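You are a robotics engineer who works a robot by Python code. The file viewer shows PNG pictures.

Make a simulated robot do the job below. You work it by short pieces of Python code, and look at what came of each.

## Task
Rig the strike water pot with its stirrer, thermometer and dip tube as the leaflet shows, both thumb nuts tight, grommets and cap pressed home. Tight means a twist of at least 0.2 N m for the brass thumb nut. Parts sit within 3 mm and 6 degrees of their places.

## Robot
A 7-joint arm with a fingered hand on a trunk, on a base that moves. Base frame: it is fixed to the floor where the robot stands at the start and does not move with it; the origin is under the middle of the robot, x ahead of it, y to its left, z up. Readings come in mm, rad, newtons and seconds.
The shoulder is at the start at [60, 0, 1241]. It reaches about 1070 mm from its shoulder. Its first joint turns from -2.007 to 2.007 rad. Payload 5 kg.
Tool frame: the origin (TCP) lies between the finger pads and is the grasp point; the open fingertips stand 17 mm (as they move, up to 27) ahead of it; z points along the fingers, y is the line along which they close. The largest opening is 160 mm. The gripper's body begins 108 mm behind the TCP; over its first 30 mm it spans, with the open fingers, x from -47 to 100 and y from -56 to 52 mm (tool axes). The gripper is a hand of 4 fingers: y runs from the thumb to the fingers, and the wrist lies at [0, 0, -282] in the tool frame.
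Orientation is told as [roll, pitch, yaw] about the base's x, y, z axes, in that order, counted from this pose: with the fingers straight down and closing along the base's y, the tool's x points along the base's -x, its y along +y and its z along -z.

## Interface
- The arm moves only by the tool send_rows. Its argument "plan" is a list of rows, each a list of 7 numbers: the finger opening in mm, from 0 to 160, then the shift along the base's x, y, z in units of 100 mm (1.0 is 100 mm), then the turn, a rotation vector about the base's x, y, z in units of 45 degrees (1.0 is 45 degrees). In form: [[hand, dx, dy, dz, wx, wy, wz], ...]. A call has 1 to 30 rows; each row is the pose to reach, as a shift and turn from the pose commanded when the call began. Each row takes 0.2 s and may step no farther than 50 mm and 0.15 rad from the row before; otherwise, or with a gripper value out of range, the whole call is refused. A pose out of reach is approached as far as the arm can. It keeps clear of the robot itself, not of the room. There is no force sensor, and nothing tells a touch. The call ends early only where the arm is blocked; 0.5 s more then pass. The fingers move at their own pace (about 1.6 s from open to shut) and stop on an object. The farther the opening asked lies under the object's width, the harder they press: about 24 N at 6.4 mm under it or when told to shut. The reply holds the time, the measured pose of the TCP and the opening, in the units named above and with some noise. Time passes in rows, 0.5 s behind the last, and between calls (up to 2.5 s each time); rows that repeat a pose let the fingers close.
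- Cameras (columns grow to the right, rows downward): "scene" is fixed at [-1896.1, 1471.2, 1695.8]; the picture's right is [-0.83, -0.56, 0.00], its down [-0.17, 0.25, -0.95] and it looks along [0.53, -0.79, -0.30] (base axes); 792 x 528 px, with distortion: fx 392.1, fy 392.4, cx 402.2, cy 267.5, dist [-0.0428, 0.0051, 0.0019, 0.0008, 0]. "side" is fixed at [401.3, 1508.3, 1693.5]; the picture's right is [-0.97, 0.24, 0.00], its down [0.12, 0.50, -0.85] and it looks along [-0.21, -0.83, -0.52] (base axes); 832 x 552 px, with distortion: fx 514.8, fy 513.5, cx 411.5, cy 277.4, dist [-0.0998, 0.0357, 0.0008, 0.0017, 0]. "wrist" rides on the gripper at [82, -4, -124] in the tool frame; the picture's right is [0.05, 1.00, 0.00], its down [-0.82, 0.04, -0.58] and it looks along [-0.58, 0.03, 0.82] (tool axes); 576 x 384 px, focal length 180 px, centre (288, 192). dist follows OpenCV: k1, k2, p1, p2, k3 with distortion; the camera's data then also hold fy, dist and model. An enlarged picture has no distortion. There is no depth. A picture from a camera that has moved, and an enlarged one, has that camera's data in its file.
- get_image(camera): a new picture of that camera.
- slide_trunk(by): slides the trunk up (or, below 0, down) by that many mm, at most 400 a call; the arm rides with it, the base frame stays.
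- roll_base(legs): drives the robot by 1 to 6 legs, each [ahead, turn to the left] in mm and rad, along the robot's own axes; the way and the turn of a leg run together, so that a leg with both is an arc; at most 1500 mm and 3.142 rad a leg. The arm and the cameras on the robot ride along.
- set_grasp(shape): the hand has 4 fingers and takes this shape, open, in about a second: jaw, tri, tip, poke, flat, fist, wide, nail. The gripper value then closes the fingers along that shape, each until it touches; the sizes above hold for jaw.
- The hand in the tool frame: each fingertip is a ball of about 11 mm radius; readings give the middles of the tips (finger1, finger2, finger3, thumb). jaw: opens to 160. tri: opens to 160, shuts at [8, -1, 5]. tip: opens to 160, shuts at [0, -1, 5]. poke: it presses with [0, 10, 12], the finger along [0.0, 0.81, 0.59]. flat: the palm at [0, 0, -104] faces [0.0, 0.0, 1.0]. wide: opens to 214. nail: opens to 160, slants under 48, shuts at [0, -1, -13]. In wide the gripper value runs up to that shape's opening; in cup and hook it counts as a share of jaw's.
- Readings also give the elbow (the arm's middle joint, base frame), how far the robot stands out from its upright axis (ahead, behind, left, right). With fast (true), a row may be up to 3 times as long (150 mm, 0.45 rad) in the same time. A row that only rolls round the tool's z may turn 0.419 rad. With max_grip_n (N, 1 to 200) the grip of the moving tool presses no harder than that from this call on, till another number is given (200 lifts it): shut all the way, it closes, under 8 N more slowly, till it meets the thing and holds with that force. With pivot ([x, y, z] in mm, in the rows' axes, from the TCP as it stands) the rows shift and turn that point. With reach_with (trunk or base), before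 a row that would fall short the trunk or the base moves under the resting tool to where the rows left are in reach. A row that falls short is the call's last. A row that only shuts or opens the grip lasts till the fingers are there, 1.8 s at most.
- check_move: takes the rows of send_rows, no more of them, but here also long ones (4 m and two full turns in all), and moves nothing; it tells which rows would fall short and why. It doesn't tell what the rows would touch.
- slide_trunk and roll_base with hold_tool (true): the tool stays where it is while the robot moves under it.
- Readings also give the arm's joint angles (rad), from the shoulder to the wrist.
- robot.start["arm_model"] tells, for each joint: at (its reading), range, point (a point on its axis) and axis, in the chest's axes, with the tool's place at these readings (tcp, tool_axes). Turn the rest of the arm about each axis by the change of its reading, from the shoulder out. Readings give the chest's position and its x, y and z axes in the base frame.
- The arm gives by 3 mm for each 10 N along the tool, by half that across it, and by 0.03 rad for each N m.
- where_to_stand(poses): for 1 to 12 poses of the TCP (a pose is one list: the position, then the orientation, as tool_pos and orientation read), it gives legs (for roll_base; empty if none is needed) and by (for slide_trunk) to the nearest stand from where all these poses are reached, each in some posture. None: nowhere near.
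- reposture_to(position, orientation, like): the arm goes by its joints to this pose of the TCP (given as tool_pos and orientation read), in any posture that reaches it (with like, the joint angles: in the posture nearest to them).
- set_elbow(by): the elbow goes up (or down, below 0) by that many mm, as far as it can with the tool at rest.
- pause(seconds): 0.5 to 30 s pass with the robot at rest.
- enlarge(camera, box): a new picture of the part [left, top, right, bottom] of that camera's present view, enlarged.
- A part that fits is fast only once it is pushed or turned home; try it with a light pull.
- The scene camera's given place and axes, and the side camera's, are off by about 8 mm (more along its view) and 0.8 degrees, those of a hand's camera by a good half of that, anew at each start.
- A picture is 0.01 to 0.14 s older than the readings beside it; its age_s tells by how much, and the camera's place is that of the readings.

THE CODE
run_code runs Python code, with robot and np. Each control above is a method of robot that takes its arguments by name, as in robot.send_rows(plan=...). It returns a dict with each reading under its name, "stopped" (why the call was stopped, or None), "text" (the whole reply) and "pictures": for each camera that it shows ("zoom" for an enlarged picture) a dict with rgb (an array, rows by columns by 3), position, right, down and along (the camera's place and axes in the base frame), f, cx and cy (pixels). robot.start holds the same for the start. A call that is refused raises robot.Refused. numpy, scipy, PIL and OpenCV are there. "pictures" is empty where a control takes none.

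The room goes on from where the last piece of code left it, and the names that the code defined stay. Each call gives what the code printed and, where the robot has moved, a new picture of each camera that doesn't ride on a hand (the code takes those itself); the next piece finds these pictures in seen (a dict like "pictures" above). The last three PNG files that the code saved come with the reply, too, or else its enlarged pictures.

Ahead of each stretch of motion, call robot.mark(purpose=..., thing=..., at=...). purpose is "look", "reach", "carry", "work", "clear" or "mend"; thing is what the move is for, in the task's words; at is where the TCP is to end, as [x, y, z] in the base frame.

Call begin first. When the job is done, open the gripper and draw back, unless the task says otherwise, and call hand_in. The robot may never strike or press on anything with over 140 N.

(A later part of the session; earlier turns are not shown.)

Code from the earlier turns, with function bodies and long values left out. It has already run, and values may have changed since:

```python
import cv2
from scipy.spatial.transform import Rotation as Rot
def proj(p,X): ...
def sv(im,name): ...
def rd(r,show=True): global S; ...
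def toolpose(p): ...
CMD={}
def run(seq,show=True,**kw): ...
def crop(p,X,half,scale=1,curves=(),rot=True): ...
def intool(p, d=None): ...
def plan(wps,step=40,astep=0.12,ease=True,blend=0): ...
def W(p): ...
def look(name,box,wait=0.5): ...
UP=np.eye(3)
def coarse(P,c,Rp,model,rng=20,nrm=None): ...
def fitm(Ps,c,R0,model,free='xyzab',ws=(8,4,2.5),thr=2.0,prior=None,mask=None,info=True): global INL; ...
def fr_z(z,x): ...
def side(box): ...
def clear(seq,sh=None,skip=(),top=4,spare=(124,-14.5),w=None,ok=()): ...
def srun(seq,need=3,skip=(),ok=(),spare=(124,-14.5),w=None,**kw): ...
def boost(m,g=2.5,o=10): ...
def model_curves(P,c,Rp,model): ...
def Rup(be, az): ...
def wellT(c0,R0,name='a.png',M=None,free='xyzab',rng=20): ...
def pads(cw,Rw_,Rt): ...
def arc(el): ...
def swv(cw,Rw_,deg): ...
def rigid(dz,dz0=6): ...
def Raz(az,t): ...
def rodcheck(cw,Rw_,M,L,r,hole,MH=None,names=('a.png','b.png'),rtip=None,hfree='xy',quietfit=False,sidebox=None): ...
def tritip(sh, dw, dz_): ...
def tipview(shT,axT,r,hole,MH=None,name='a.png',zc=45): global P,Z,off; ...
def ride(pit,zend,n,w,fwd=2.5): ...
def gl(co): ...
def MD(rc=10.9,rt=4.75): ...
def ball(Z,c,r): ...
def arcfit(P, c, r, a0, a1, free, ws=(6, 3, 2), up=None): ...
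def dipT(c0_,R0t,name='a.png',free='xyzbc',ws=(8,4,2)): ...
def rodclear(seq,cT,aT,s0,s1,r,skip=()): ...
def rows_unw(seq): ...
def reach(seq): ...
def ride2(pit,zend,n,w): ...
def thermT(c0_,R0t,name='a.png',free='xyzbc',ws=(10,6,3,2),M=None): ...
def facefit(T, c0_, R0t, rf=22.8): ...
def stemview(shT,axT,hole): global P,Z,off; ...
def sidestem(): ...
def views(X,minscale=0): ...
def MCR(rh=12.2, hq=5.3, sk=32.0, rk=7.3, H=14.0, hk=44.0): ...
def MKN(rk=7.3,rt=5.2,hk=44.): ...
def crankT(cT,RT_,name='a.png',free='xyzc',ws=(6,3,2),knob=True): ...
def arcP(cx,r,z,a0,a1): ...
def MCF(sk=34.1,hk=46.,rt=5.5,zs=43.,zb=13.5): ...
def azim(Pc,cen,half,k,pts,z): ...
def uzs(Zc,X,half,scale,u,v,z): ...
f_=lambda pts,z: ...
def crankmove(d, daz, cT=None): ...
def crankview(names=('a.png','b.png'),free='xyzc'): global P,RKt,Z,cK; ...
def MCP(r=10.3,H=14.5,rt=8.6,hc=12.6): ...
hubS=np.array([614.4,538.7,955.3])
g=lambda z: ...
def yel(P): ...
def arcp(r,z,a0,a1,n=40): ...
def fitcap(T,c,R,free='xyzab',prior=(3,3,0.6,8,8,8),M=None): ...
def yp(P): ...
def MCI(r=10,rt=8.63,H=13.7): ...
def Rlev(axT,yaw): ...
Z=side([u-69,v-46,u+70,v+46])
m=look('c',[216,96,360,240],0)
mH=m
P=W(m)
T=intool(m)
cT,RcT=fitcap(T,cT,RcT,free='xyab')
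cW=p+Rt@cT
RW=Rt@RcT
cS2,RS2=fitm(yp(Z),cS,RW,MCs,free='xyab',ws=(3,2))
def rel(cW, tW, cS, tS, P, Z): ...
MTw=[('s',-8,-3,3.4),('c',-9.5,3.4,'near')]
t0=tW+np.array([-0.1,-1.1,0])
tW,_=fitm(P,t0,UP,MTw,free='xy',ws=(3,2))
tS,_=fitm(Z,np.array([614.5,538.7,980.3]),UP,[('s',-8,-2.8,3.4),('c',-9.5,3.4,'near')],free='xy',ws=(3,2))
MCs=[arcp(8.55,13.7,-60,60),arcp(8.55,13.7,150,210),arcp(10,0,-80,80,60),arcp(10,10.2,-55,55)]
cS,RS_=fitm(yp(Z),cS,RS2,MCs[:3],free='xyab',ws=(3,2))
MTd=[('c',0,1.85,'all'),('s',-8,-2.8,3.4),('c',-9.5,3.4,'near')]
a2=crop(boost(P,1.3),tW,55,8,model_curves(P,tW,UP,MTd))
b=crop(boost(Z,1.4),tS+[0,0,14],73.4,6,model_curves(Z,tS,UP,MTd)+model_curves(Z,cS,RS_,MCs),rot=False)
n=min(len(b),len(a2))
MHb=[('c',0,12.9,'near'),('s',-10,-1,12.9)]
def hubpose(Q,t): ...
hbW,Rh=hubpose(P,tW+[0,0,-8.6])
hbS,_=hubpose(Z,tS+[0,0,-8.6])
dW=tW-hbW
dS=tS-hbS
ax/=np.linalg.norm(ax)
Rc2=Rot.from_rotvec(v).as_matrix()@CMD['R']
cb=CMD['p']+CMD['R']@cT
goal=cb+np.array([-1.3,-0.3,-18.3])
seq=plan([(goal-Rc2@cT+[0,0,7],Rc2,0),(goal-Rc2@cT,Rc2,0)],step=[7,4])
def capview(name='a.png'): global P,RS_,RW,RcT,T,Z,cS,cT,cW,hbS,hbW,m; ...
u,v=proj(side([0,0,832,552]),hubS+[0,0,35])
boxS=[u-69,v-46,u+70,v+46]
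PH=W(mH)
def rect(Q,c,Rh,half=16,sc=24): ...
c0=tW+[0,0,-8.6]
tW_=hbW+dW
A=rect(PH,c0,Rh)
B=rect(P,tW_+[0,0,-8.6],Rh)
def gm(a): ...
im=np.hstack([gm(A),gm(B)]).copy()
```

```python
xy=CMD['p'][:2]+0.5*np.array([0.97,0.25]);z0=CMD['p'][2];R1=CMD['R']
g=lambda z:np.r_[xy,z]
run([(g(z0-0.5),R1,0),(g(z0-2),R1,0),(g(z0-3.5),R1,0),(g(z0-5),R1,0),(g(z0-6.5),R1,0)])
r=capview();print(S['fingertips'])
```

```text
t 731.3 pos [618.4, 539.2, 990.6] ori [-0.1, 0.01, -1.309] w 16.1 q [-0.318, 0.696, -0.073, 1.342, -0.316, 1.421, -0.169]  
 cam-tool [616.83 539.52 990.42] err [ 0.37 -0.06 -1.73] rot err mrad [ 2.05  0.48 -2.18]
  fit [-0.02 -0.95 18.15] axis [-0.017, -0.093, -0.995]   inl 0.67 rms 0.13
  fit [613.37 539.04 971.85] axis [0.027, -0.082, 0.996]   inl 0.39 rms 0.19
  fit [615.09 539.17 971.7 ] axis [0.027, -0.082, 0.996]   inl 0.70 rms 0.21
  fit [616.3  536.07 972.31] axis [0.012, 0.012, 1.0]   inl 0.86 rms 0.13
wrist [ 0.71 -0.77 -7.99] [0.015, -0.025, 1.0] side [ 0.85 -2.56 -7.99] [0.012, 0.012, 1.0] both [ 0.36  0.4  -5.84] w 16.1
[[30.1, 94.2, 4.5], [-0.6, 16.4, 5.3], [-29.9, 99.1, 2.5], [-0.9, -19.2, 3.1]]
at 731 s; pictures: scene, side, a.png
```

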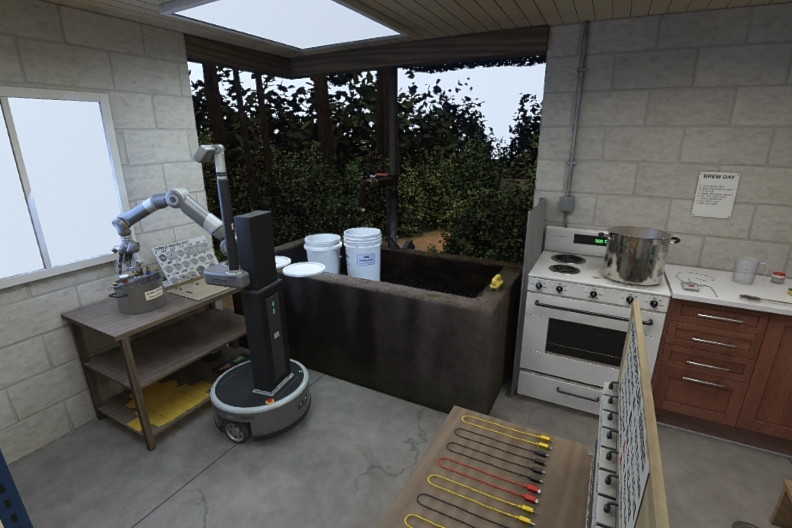

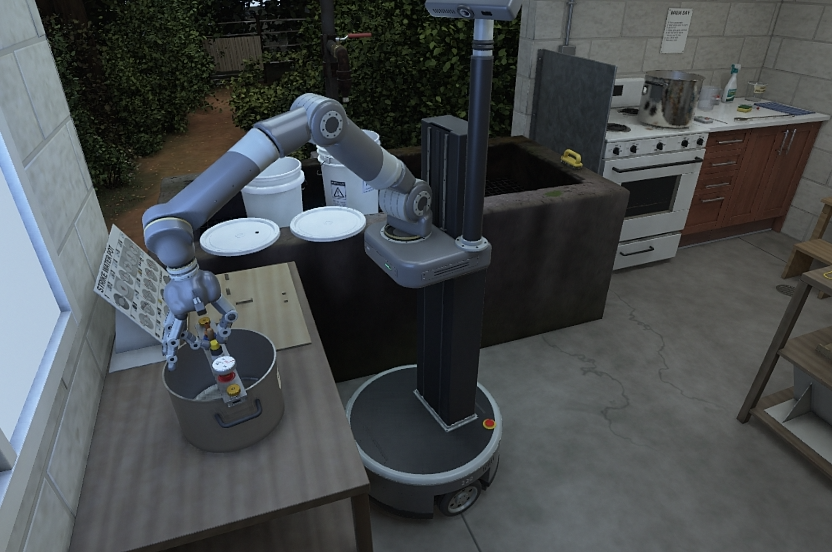

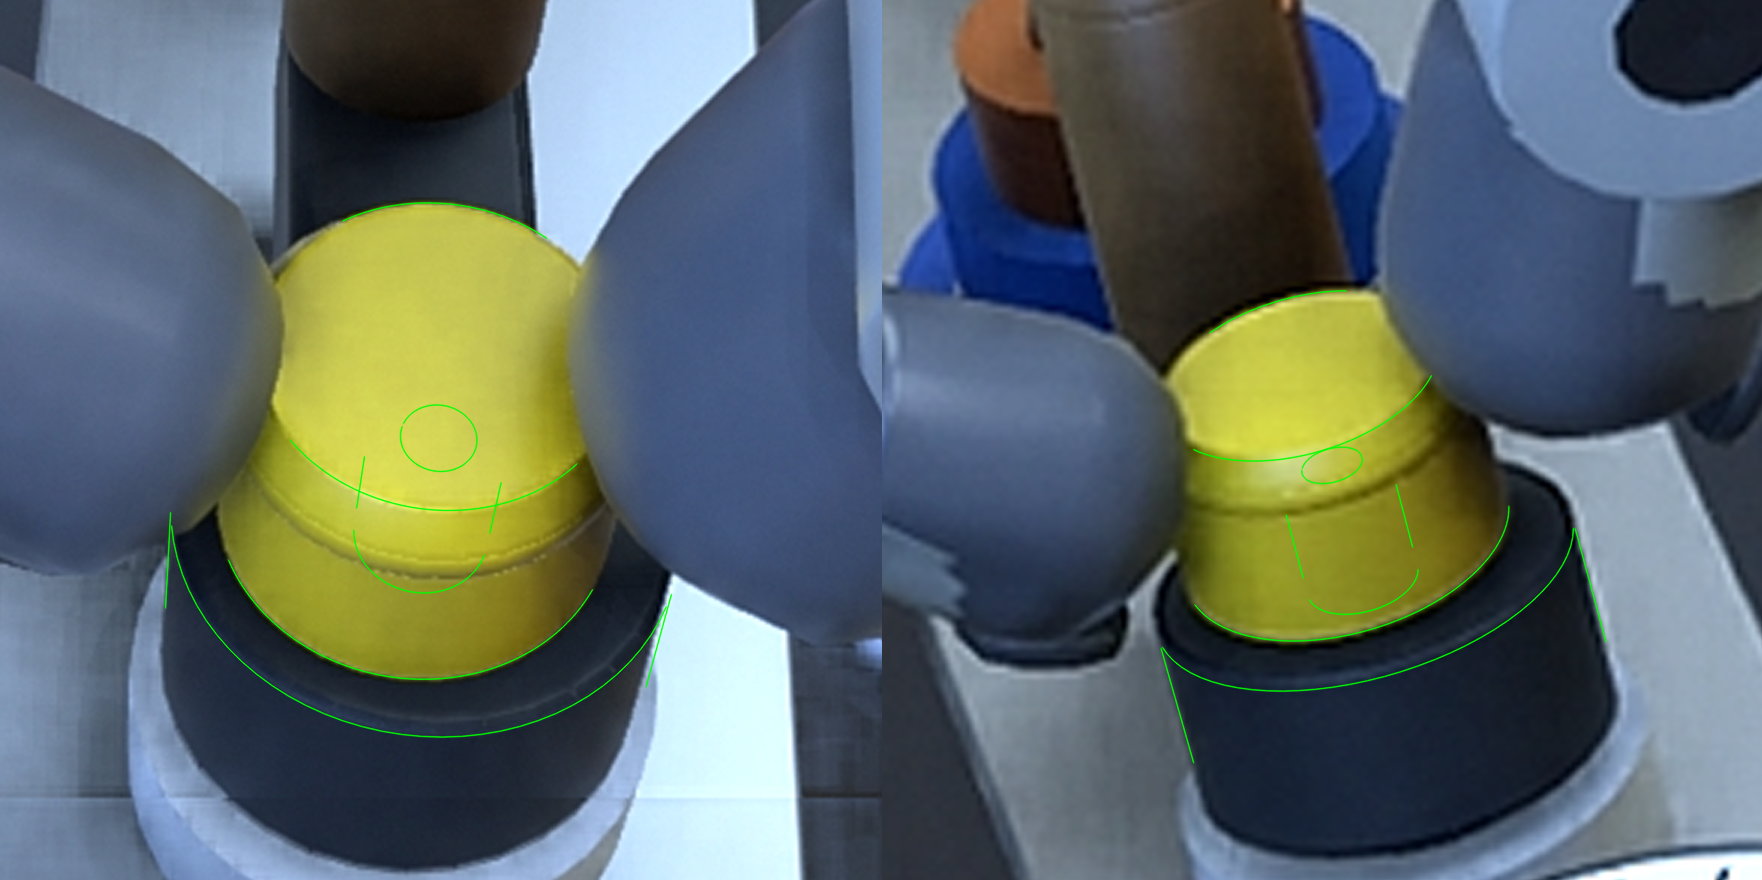

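```python
z1=CMD['p'][2];print(z1)
clear([(g(z1-4.5),R1,17)],top=6,spare=(95,4),skip=('shaft','cap'))
robot.mark(purpose='work',thing='yellow cap',at=g(z1-3).round(1).tolist())
mB=m;ZB=Z
run([(g(z1-1),R1,0),(g(z1-2),R1,0),(g(z1-3),R1,0),(g(z1-4.5),R1,0),(g(z1-6),R1,0),(g(z1-7.5),R1,0)],max_grip_n=20)
r=capview();print(S['fingertips'])
```

```text
992.1413692054668
  clear: f2-hubS 0.1@0, th-hubS 3.4@0, f2-armS 5.8@0, th-armS 8.3@0, f2-gwhS 14.2@0, th-gwhS 18.6@0
t 732.8 pos [615.4, 539.0, 989.4] ori [-0.099, 0.012, -1.31] w 15.2 q [-0.319, 0.696, -0.072, 1.347, -0.312, 1.412, -0.164]  
 cam-tool [615.97 539.32 988.91] err [-0.49 -0.26  4.27] rot err mrad [ 3.55 -0.98 -1.44]
  fit [-0.27 -0.96 18.15] axis [0.012, -0.106, -0.994]   inl 0.64 rms 0.17
  fit [613.03 538.89 971.84] axis [0.027, -0.082, 0.996]   inl 0.39 rms 0.38
  fit [614.33 539.72 971.7 ] axis [0.027, -0.082, 0.996]   inl 0.68 rms 0.21
  fit [615.06 536.56 970.8 ] axis [0.004, 0.02, 1.0]   inl 0.83 rms 0.18
wrist [ 0.26 -1.04 -9.5 ] [-0.007, -0.002, 1.0] side [ 0.37 -2.63 -9.5 ] [0.004, 0.02, 1.0] both [-0.05 -0.01 -7.59] w 15.2
[[29.9, 94.0, 3.6], [-0.1, 14.5, 4.6], [-29.9, 95.6, 4.6], [0.0, -19.3, 2.8]]
at 733 s; pictures: scene, side, a.png
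```

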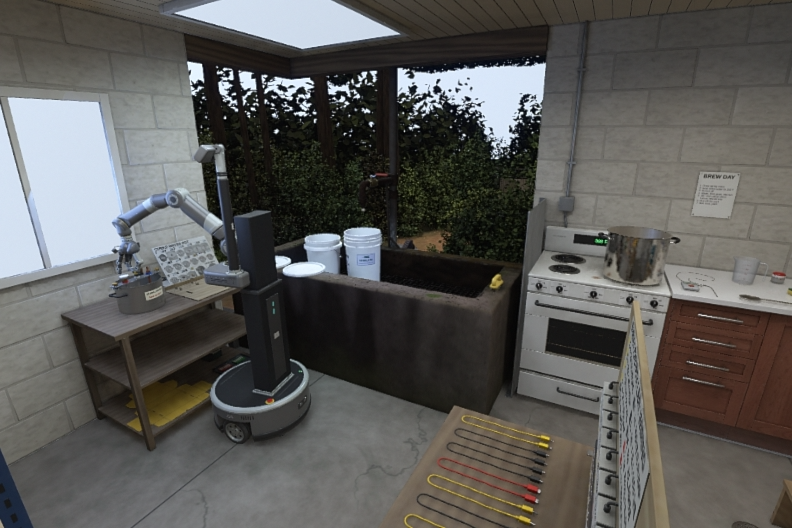

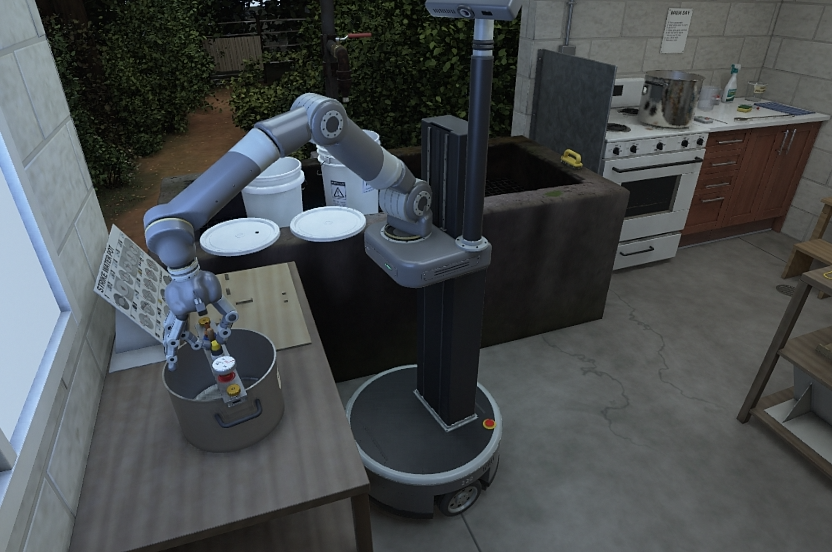

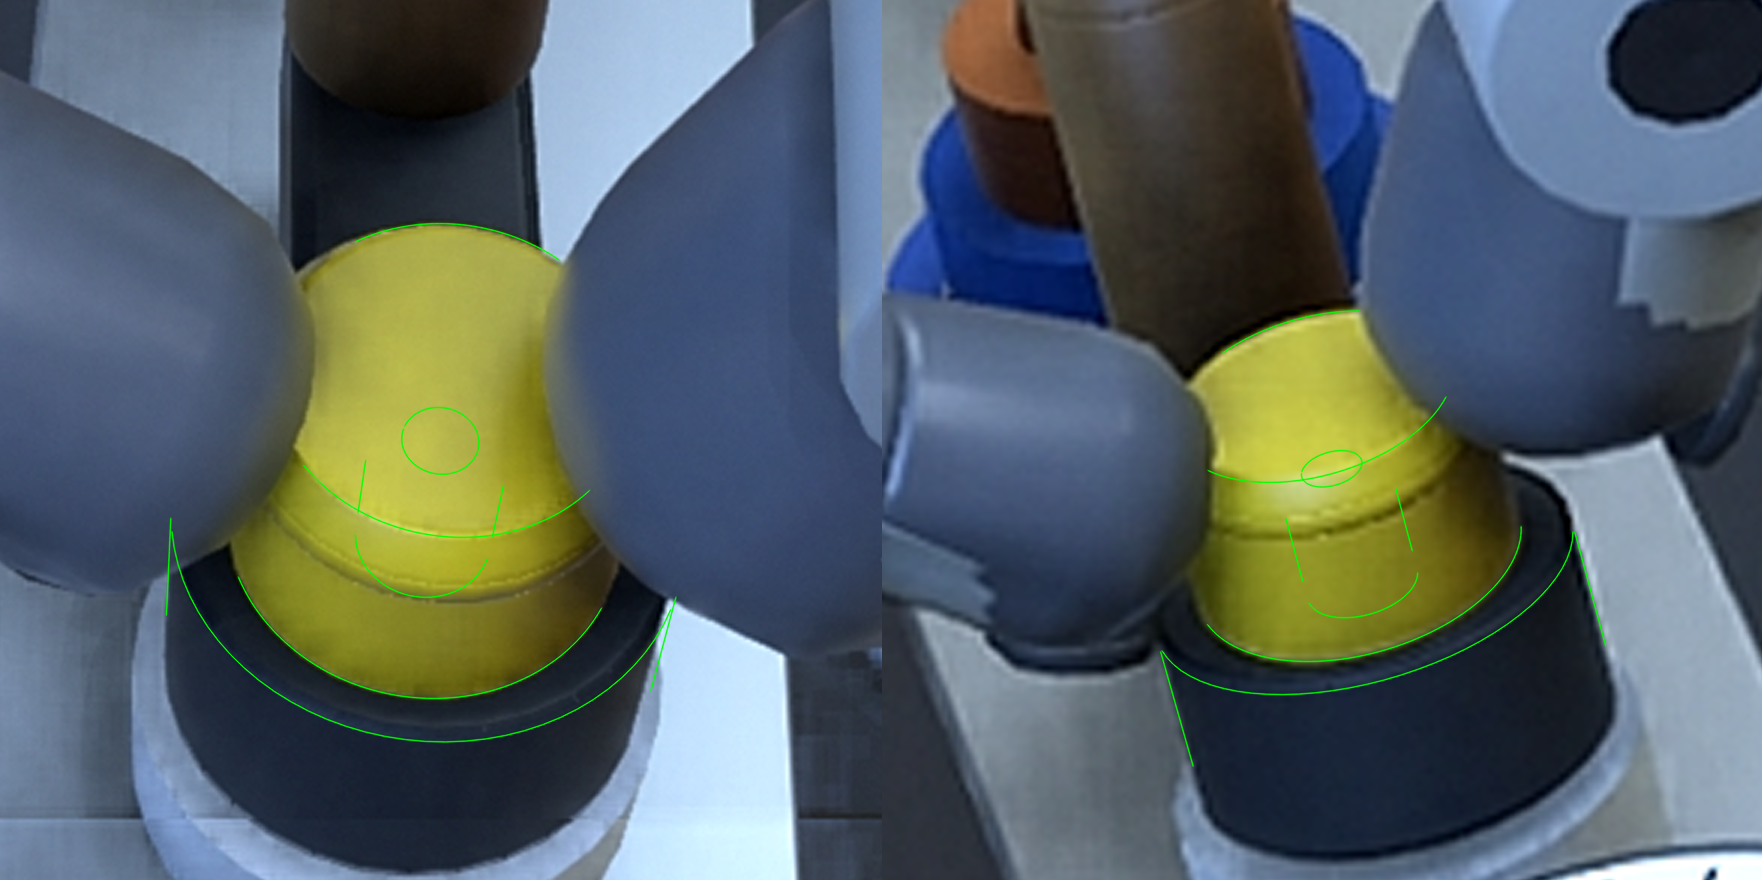

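```python
def sidepair(Za,Zb,X,half=110,sc=4,name='a.png',k=1.5):
    a=crop(boost(Za,k),X,half,sc,[],rot=False);b=crop(boost(Zb,k),X,half,sc,[],rot=False);sv(np.hstack([a,b]),name)
sidepair(ZB,Z,hubS+[0,0,22])
def flow(Za,Zb,X,half=14):
    a=cv2.cvtColor(crop(Za,X,half,1,[],rot=False),cv2.COLOR_RGB2GRAY).astype(np.float32);b=cv2.cvtColor(crop(Zb,X,half,1,[],rot=False),cv2.COLOR_RGB2GRAY).astype(np.float32)
    M=np.eye(2,3,dtype=np.float32)
    try: cc,M=cv2.findTransformECC(a,b,M,cv2.MOTION_TRANSLATION,(3,100,1e-5),None,3)
    except Exception as e: return None
    ua,va=proj(Za,X);ub,vb=proj(Zb,X)
    return (M[:,2]+[int(ub-half)-int(ua-half),int(vb-half)-int(va-half)]).round(2),round(cc,3)
for n,X_ in dict(knobtop=np.array([626,504,1000.]),hubnear=hubS+[-3,13,15],hubbot=hubS+[-3,13,2],bush=hubS+[12,3,-5],dial=np.array([600,570,985.]),blue=np.array([640,490,955.])).items(): print(n,flow(ZB,Z,X_))
print(Z['f']/np.linalg.norm(np.asarray(Z['position'])-hubS),'px/mm')
sv(np.hstack([crop(boost(W(mB),1.6),hubS+[0,0,20],220,2,[]),crop(boost(P,1.6),hubS+[0,0,20],220,2,[])]),'b.png')
```

```text
knobtop (array([0.12, 0.16]), 0.989)
hubnear (array([5.52, 3.51]), 0.888)
hubbot (array([0.01, 0.11]), 0.992)
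bush (array([1.54, 0.03]), 0.991)
dial (array([3.11, 0.84]), 0.612)
blue (array([2.69, 0.26]), 0.946)
2.3647598913372176 px/mm
at 733 s; pictures: a.png, b.png
```

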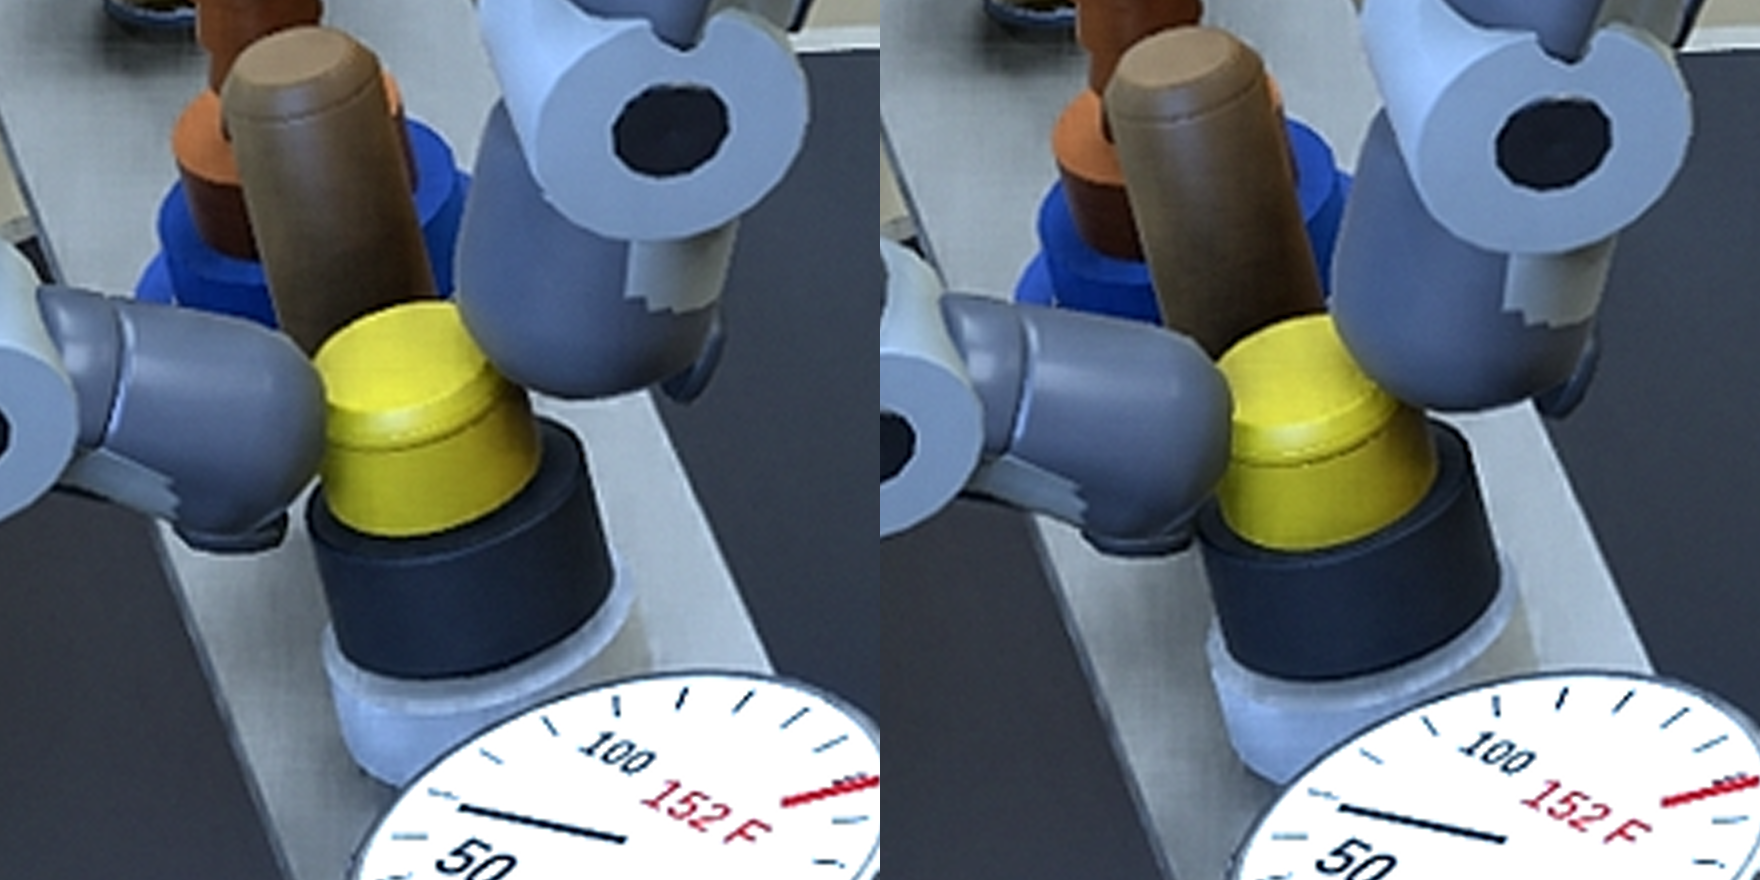

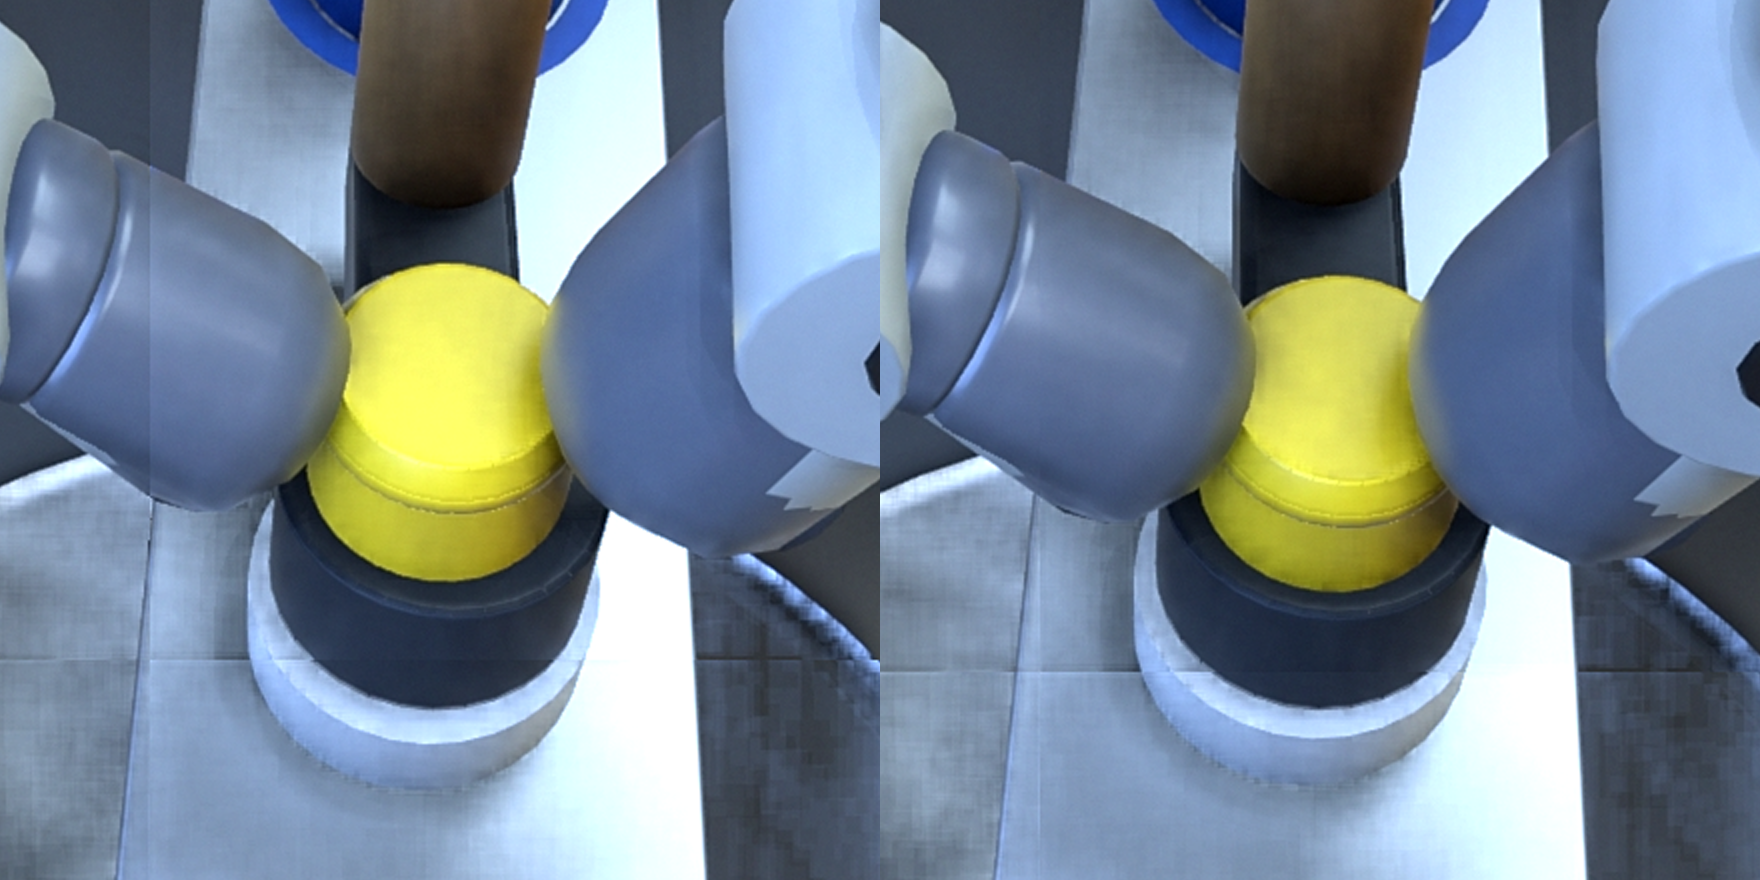

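```python
mC=m;ZC=Z
run([(g(z1-9),R1,0),(g(z1-10.3),R1,0),(g(z1-11.5),R1,0)],max_grip_n=24)
r=capview('b.png');print(S['fingertips'])
for n,X_ in dict(knobtop=np.array([626,504,1000.]),hubbot=hubS+[-3,13,2]).items(): print(n,flow(ZC,Z,X_))
sidepair(ZC,Z,hubS+[0,0,22])
```

```text
t 733.7 pos [617.2, 537.4, 988.1] ori [-0.098, 0.014, -1.31] w 15.1 q [-0.318, 0.696, -0.072, 1.351, -0.309, 1.405, -0.162]  
 cam-tool [616.56 539.16 988.46] err [ 0.09 -0.42  7.82] rot err mrad [ 6.13 -4.74 -0.03]
  fit [-0.39 -0.93 18.15] axis [0.002, -0.093, -0.996]   inl 0.79 rms 0.16
  fit [613.72 539.43 971.88] axis [0.027, -0.082, 0.996]   inl 0.38 rms 0.29
  fit [614.26 541.43 971.7 ] axis [0.027, -0.082, 0.996]   inl 0.68 rms 0.24
  fit [615.38 537.06 970.29] axis [-0.013, 0.016, 1.0]   inl 0.81 rms 0.17
wrist [  0.29  -1.82 -10.01] [0.005, -0.01, 1.0] side [  0.76  -3.84 -10.01] [-0.013, 0.016, 1.0] both [ 0.03 -0.39 -7.44] w 15.1
[[29.9, 94.0, 3.6], [-0.1, 14.5, 4.6], [-29.5, 95.3, 3.9], [0.0, -19.3, 2.8]]
knobtop (array([-0.09, -0.15]), 0.991)
hubbot (array([-0.02,  0.14]), 0.98)
at 734 s; pictures: scene, side, b.png, a.png
```

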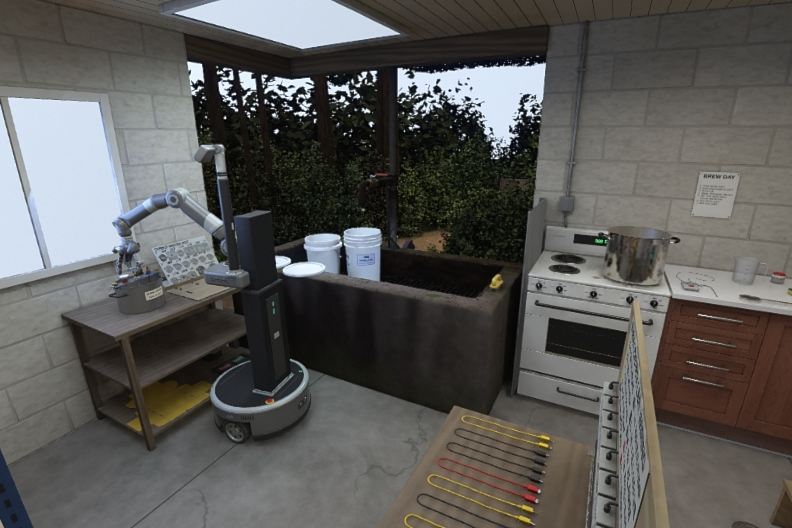

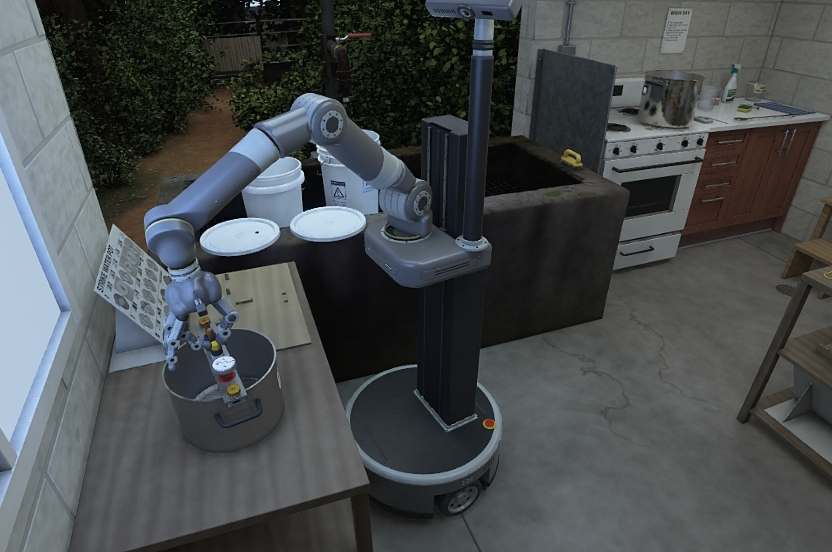

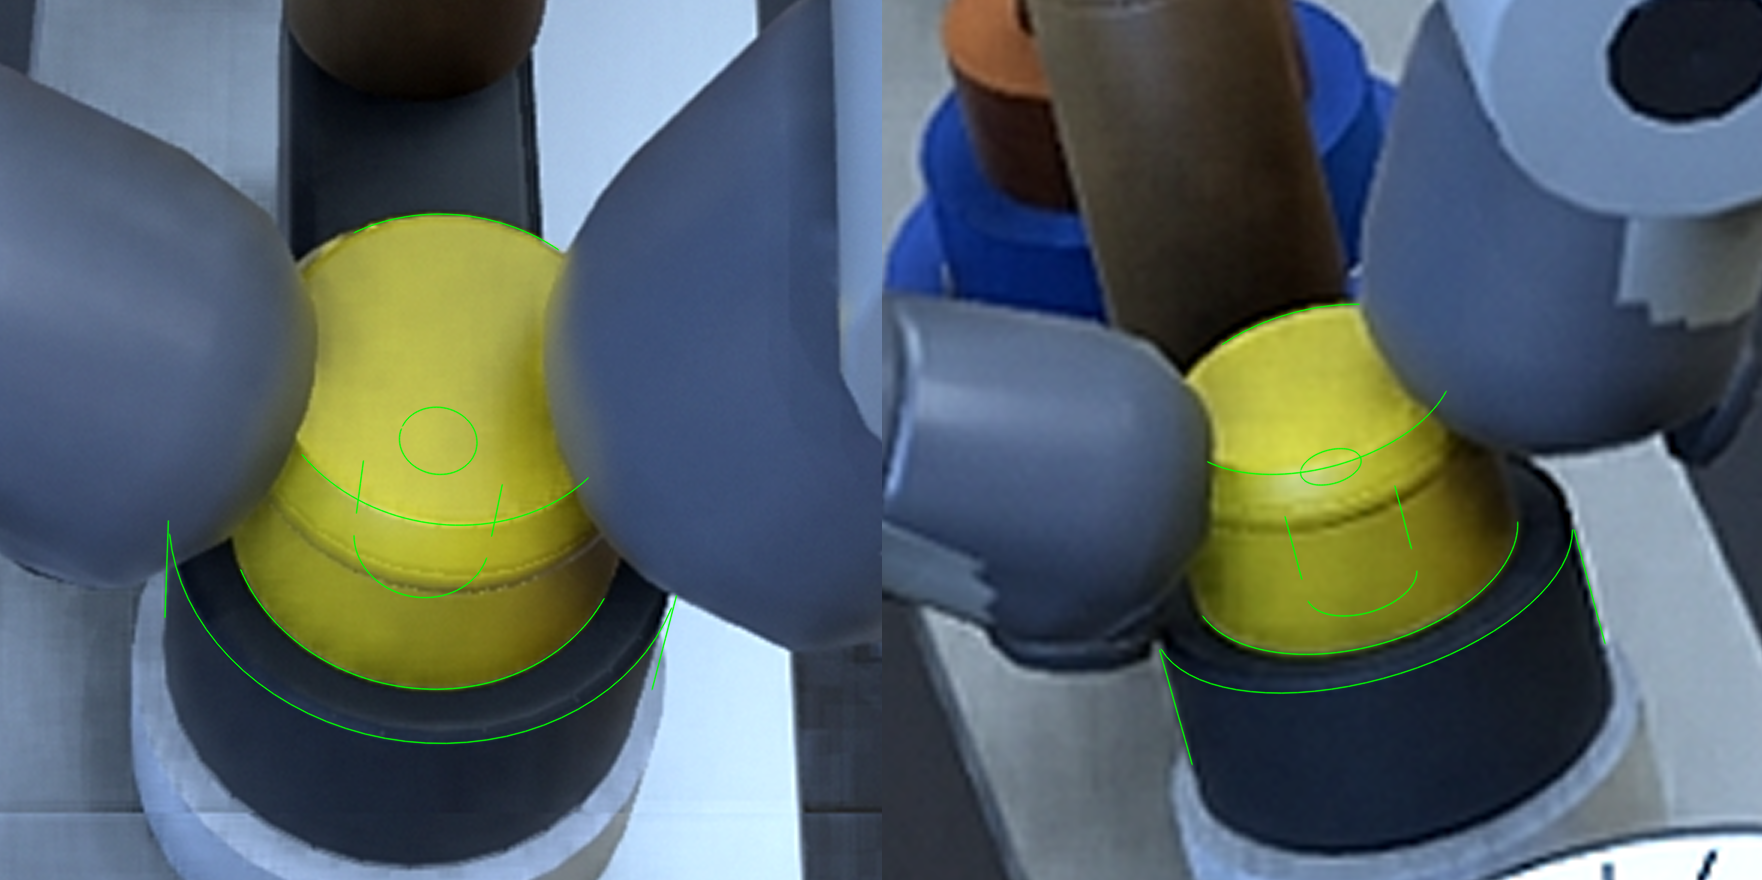

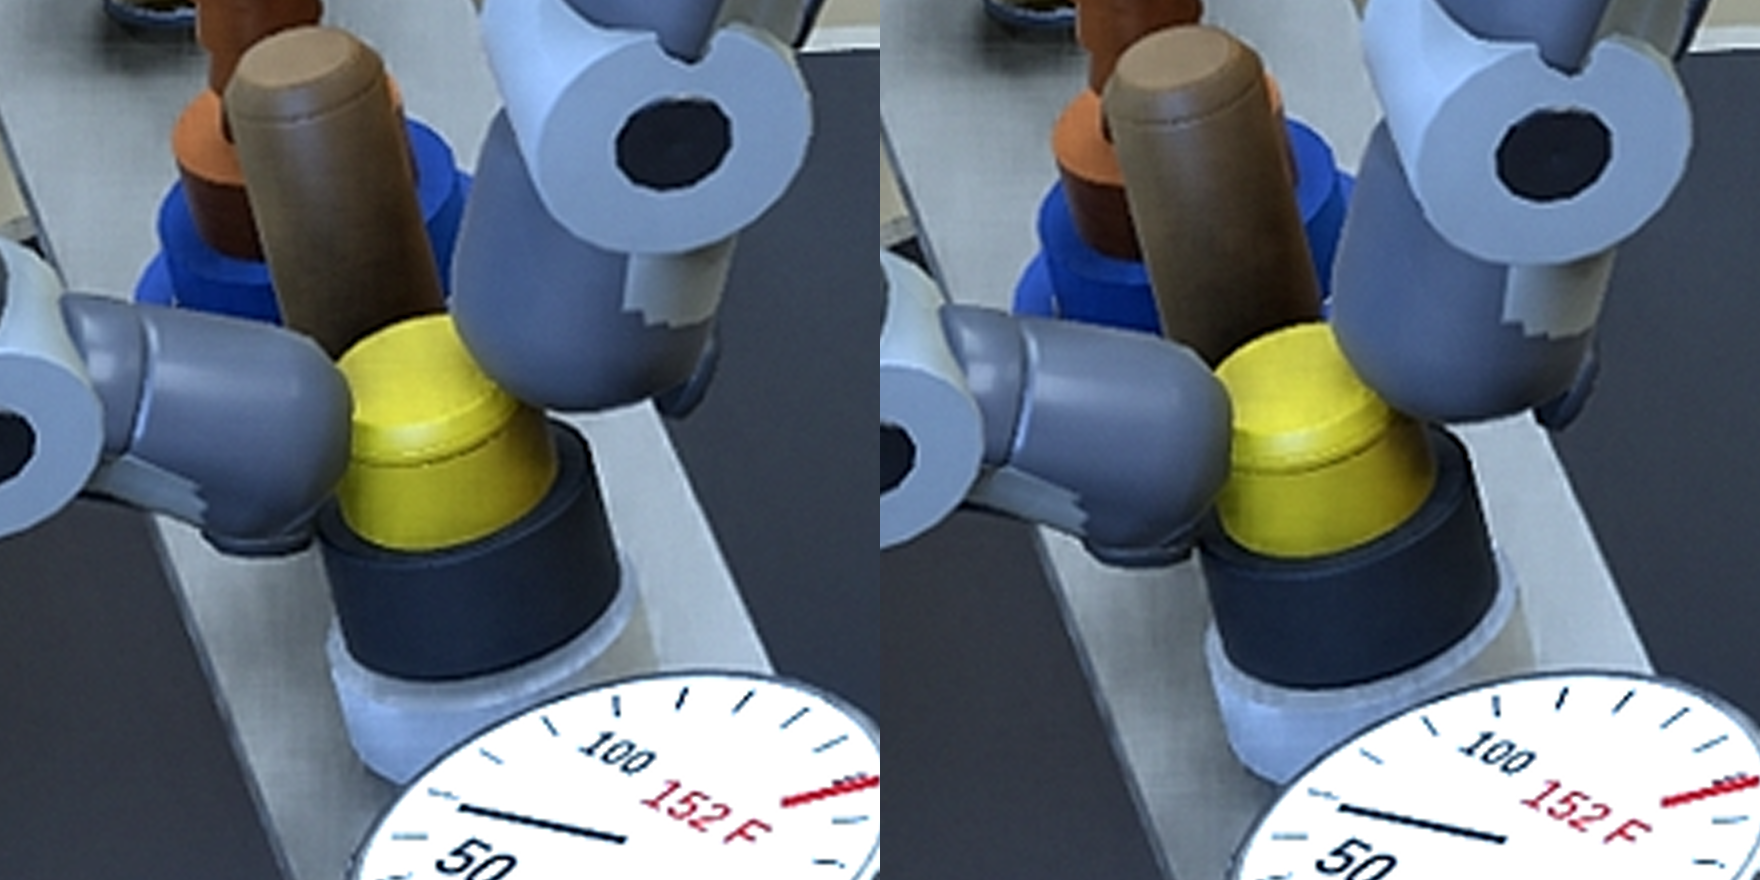

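```python
mD=m;ZD=Z
u,v=proj(side([0,0,832,552]),np.r_[hubS[:2],860]);boxL=[u-69,v-46,u+70,v+46]
L0=side(boxL);w0=look('w0',[144,0,432,192],0)
run([(g(z1-8),R1,0),(g(z1-4.5),R1,0),(g(z1-2),R1,0),(g(z1-0.5),R1,0),(g(z1+1),R1,0)],max_grip_n=16)
r=capview('b.png');print(S['fingertips'])
sidepair(ZD,Z,hubS+[0,0,22])
L1=side(boxL);w1=look('w1',[144,0,432,192],0)
sv(np.vstack([np.asarray(boost(L0,1.8)['rgb']),np.asarray(boost(L1,1.8)['rgb'])]),'c.png')
```

```text
t 735.2 pos [615.4, 537.8, 993.9] ori [-0.101, 0.011, -1.308] w 12.1 q [-0.318, 0.688, -0.072, 1.349, -0.316, 1.421, -0.168]  
 cam-tool [615.33 538.4  994.43] err [-1.13 -1.18  1.29] rot err mrad [ 3.33 -0.98 -0.78]
  fit [-2.08 -1.36 18.15] axis [0.069, -0.045, -0.997]   inl 0.29 rms 0.35
  fit [612.45 538.96 971.88] axis [0.027, -0.082, 0.996]   inl 0.41 rms 0.27
  fit [613.76 540.71 971.7 ] axis [0.027, -0.082, 0.996]   inl 0.66 rms 0.18
  fit [615.22 534.56 976.31] axis [-0.095, 0.093, 0.991]   inl 0.14 rms 0.30
wrist [ 0.28 -3.89 -3.99] [0.037, 0.07, 0.997] side [ 1.11 -5.62 -3.99] [-0.095, 0.093, 0.991] both [ 0.24 -2.48 -1.63] w 12.1
[[29.7, 110.6, -4.2], [0.1, 13.8, 5.8], [-30.1, 111.5, -4.4], [0.1, -17.1, 3.4]]
at 735 s; pictures: scene, side, b.png, a.png, c.png
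```

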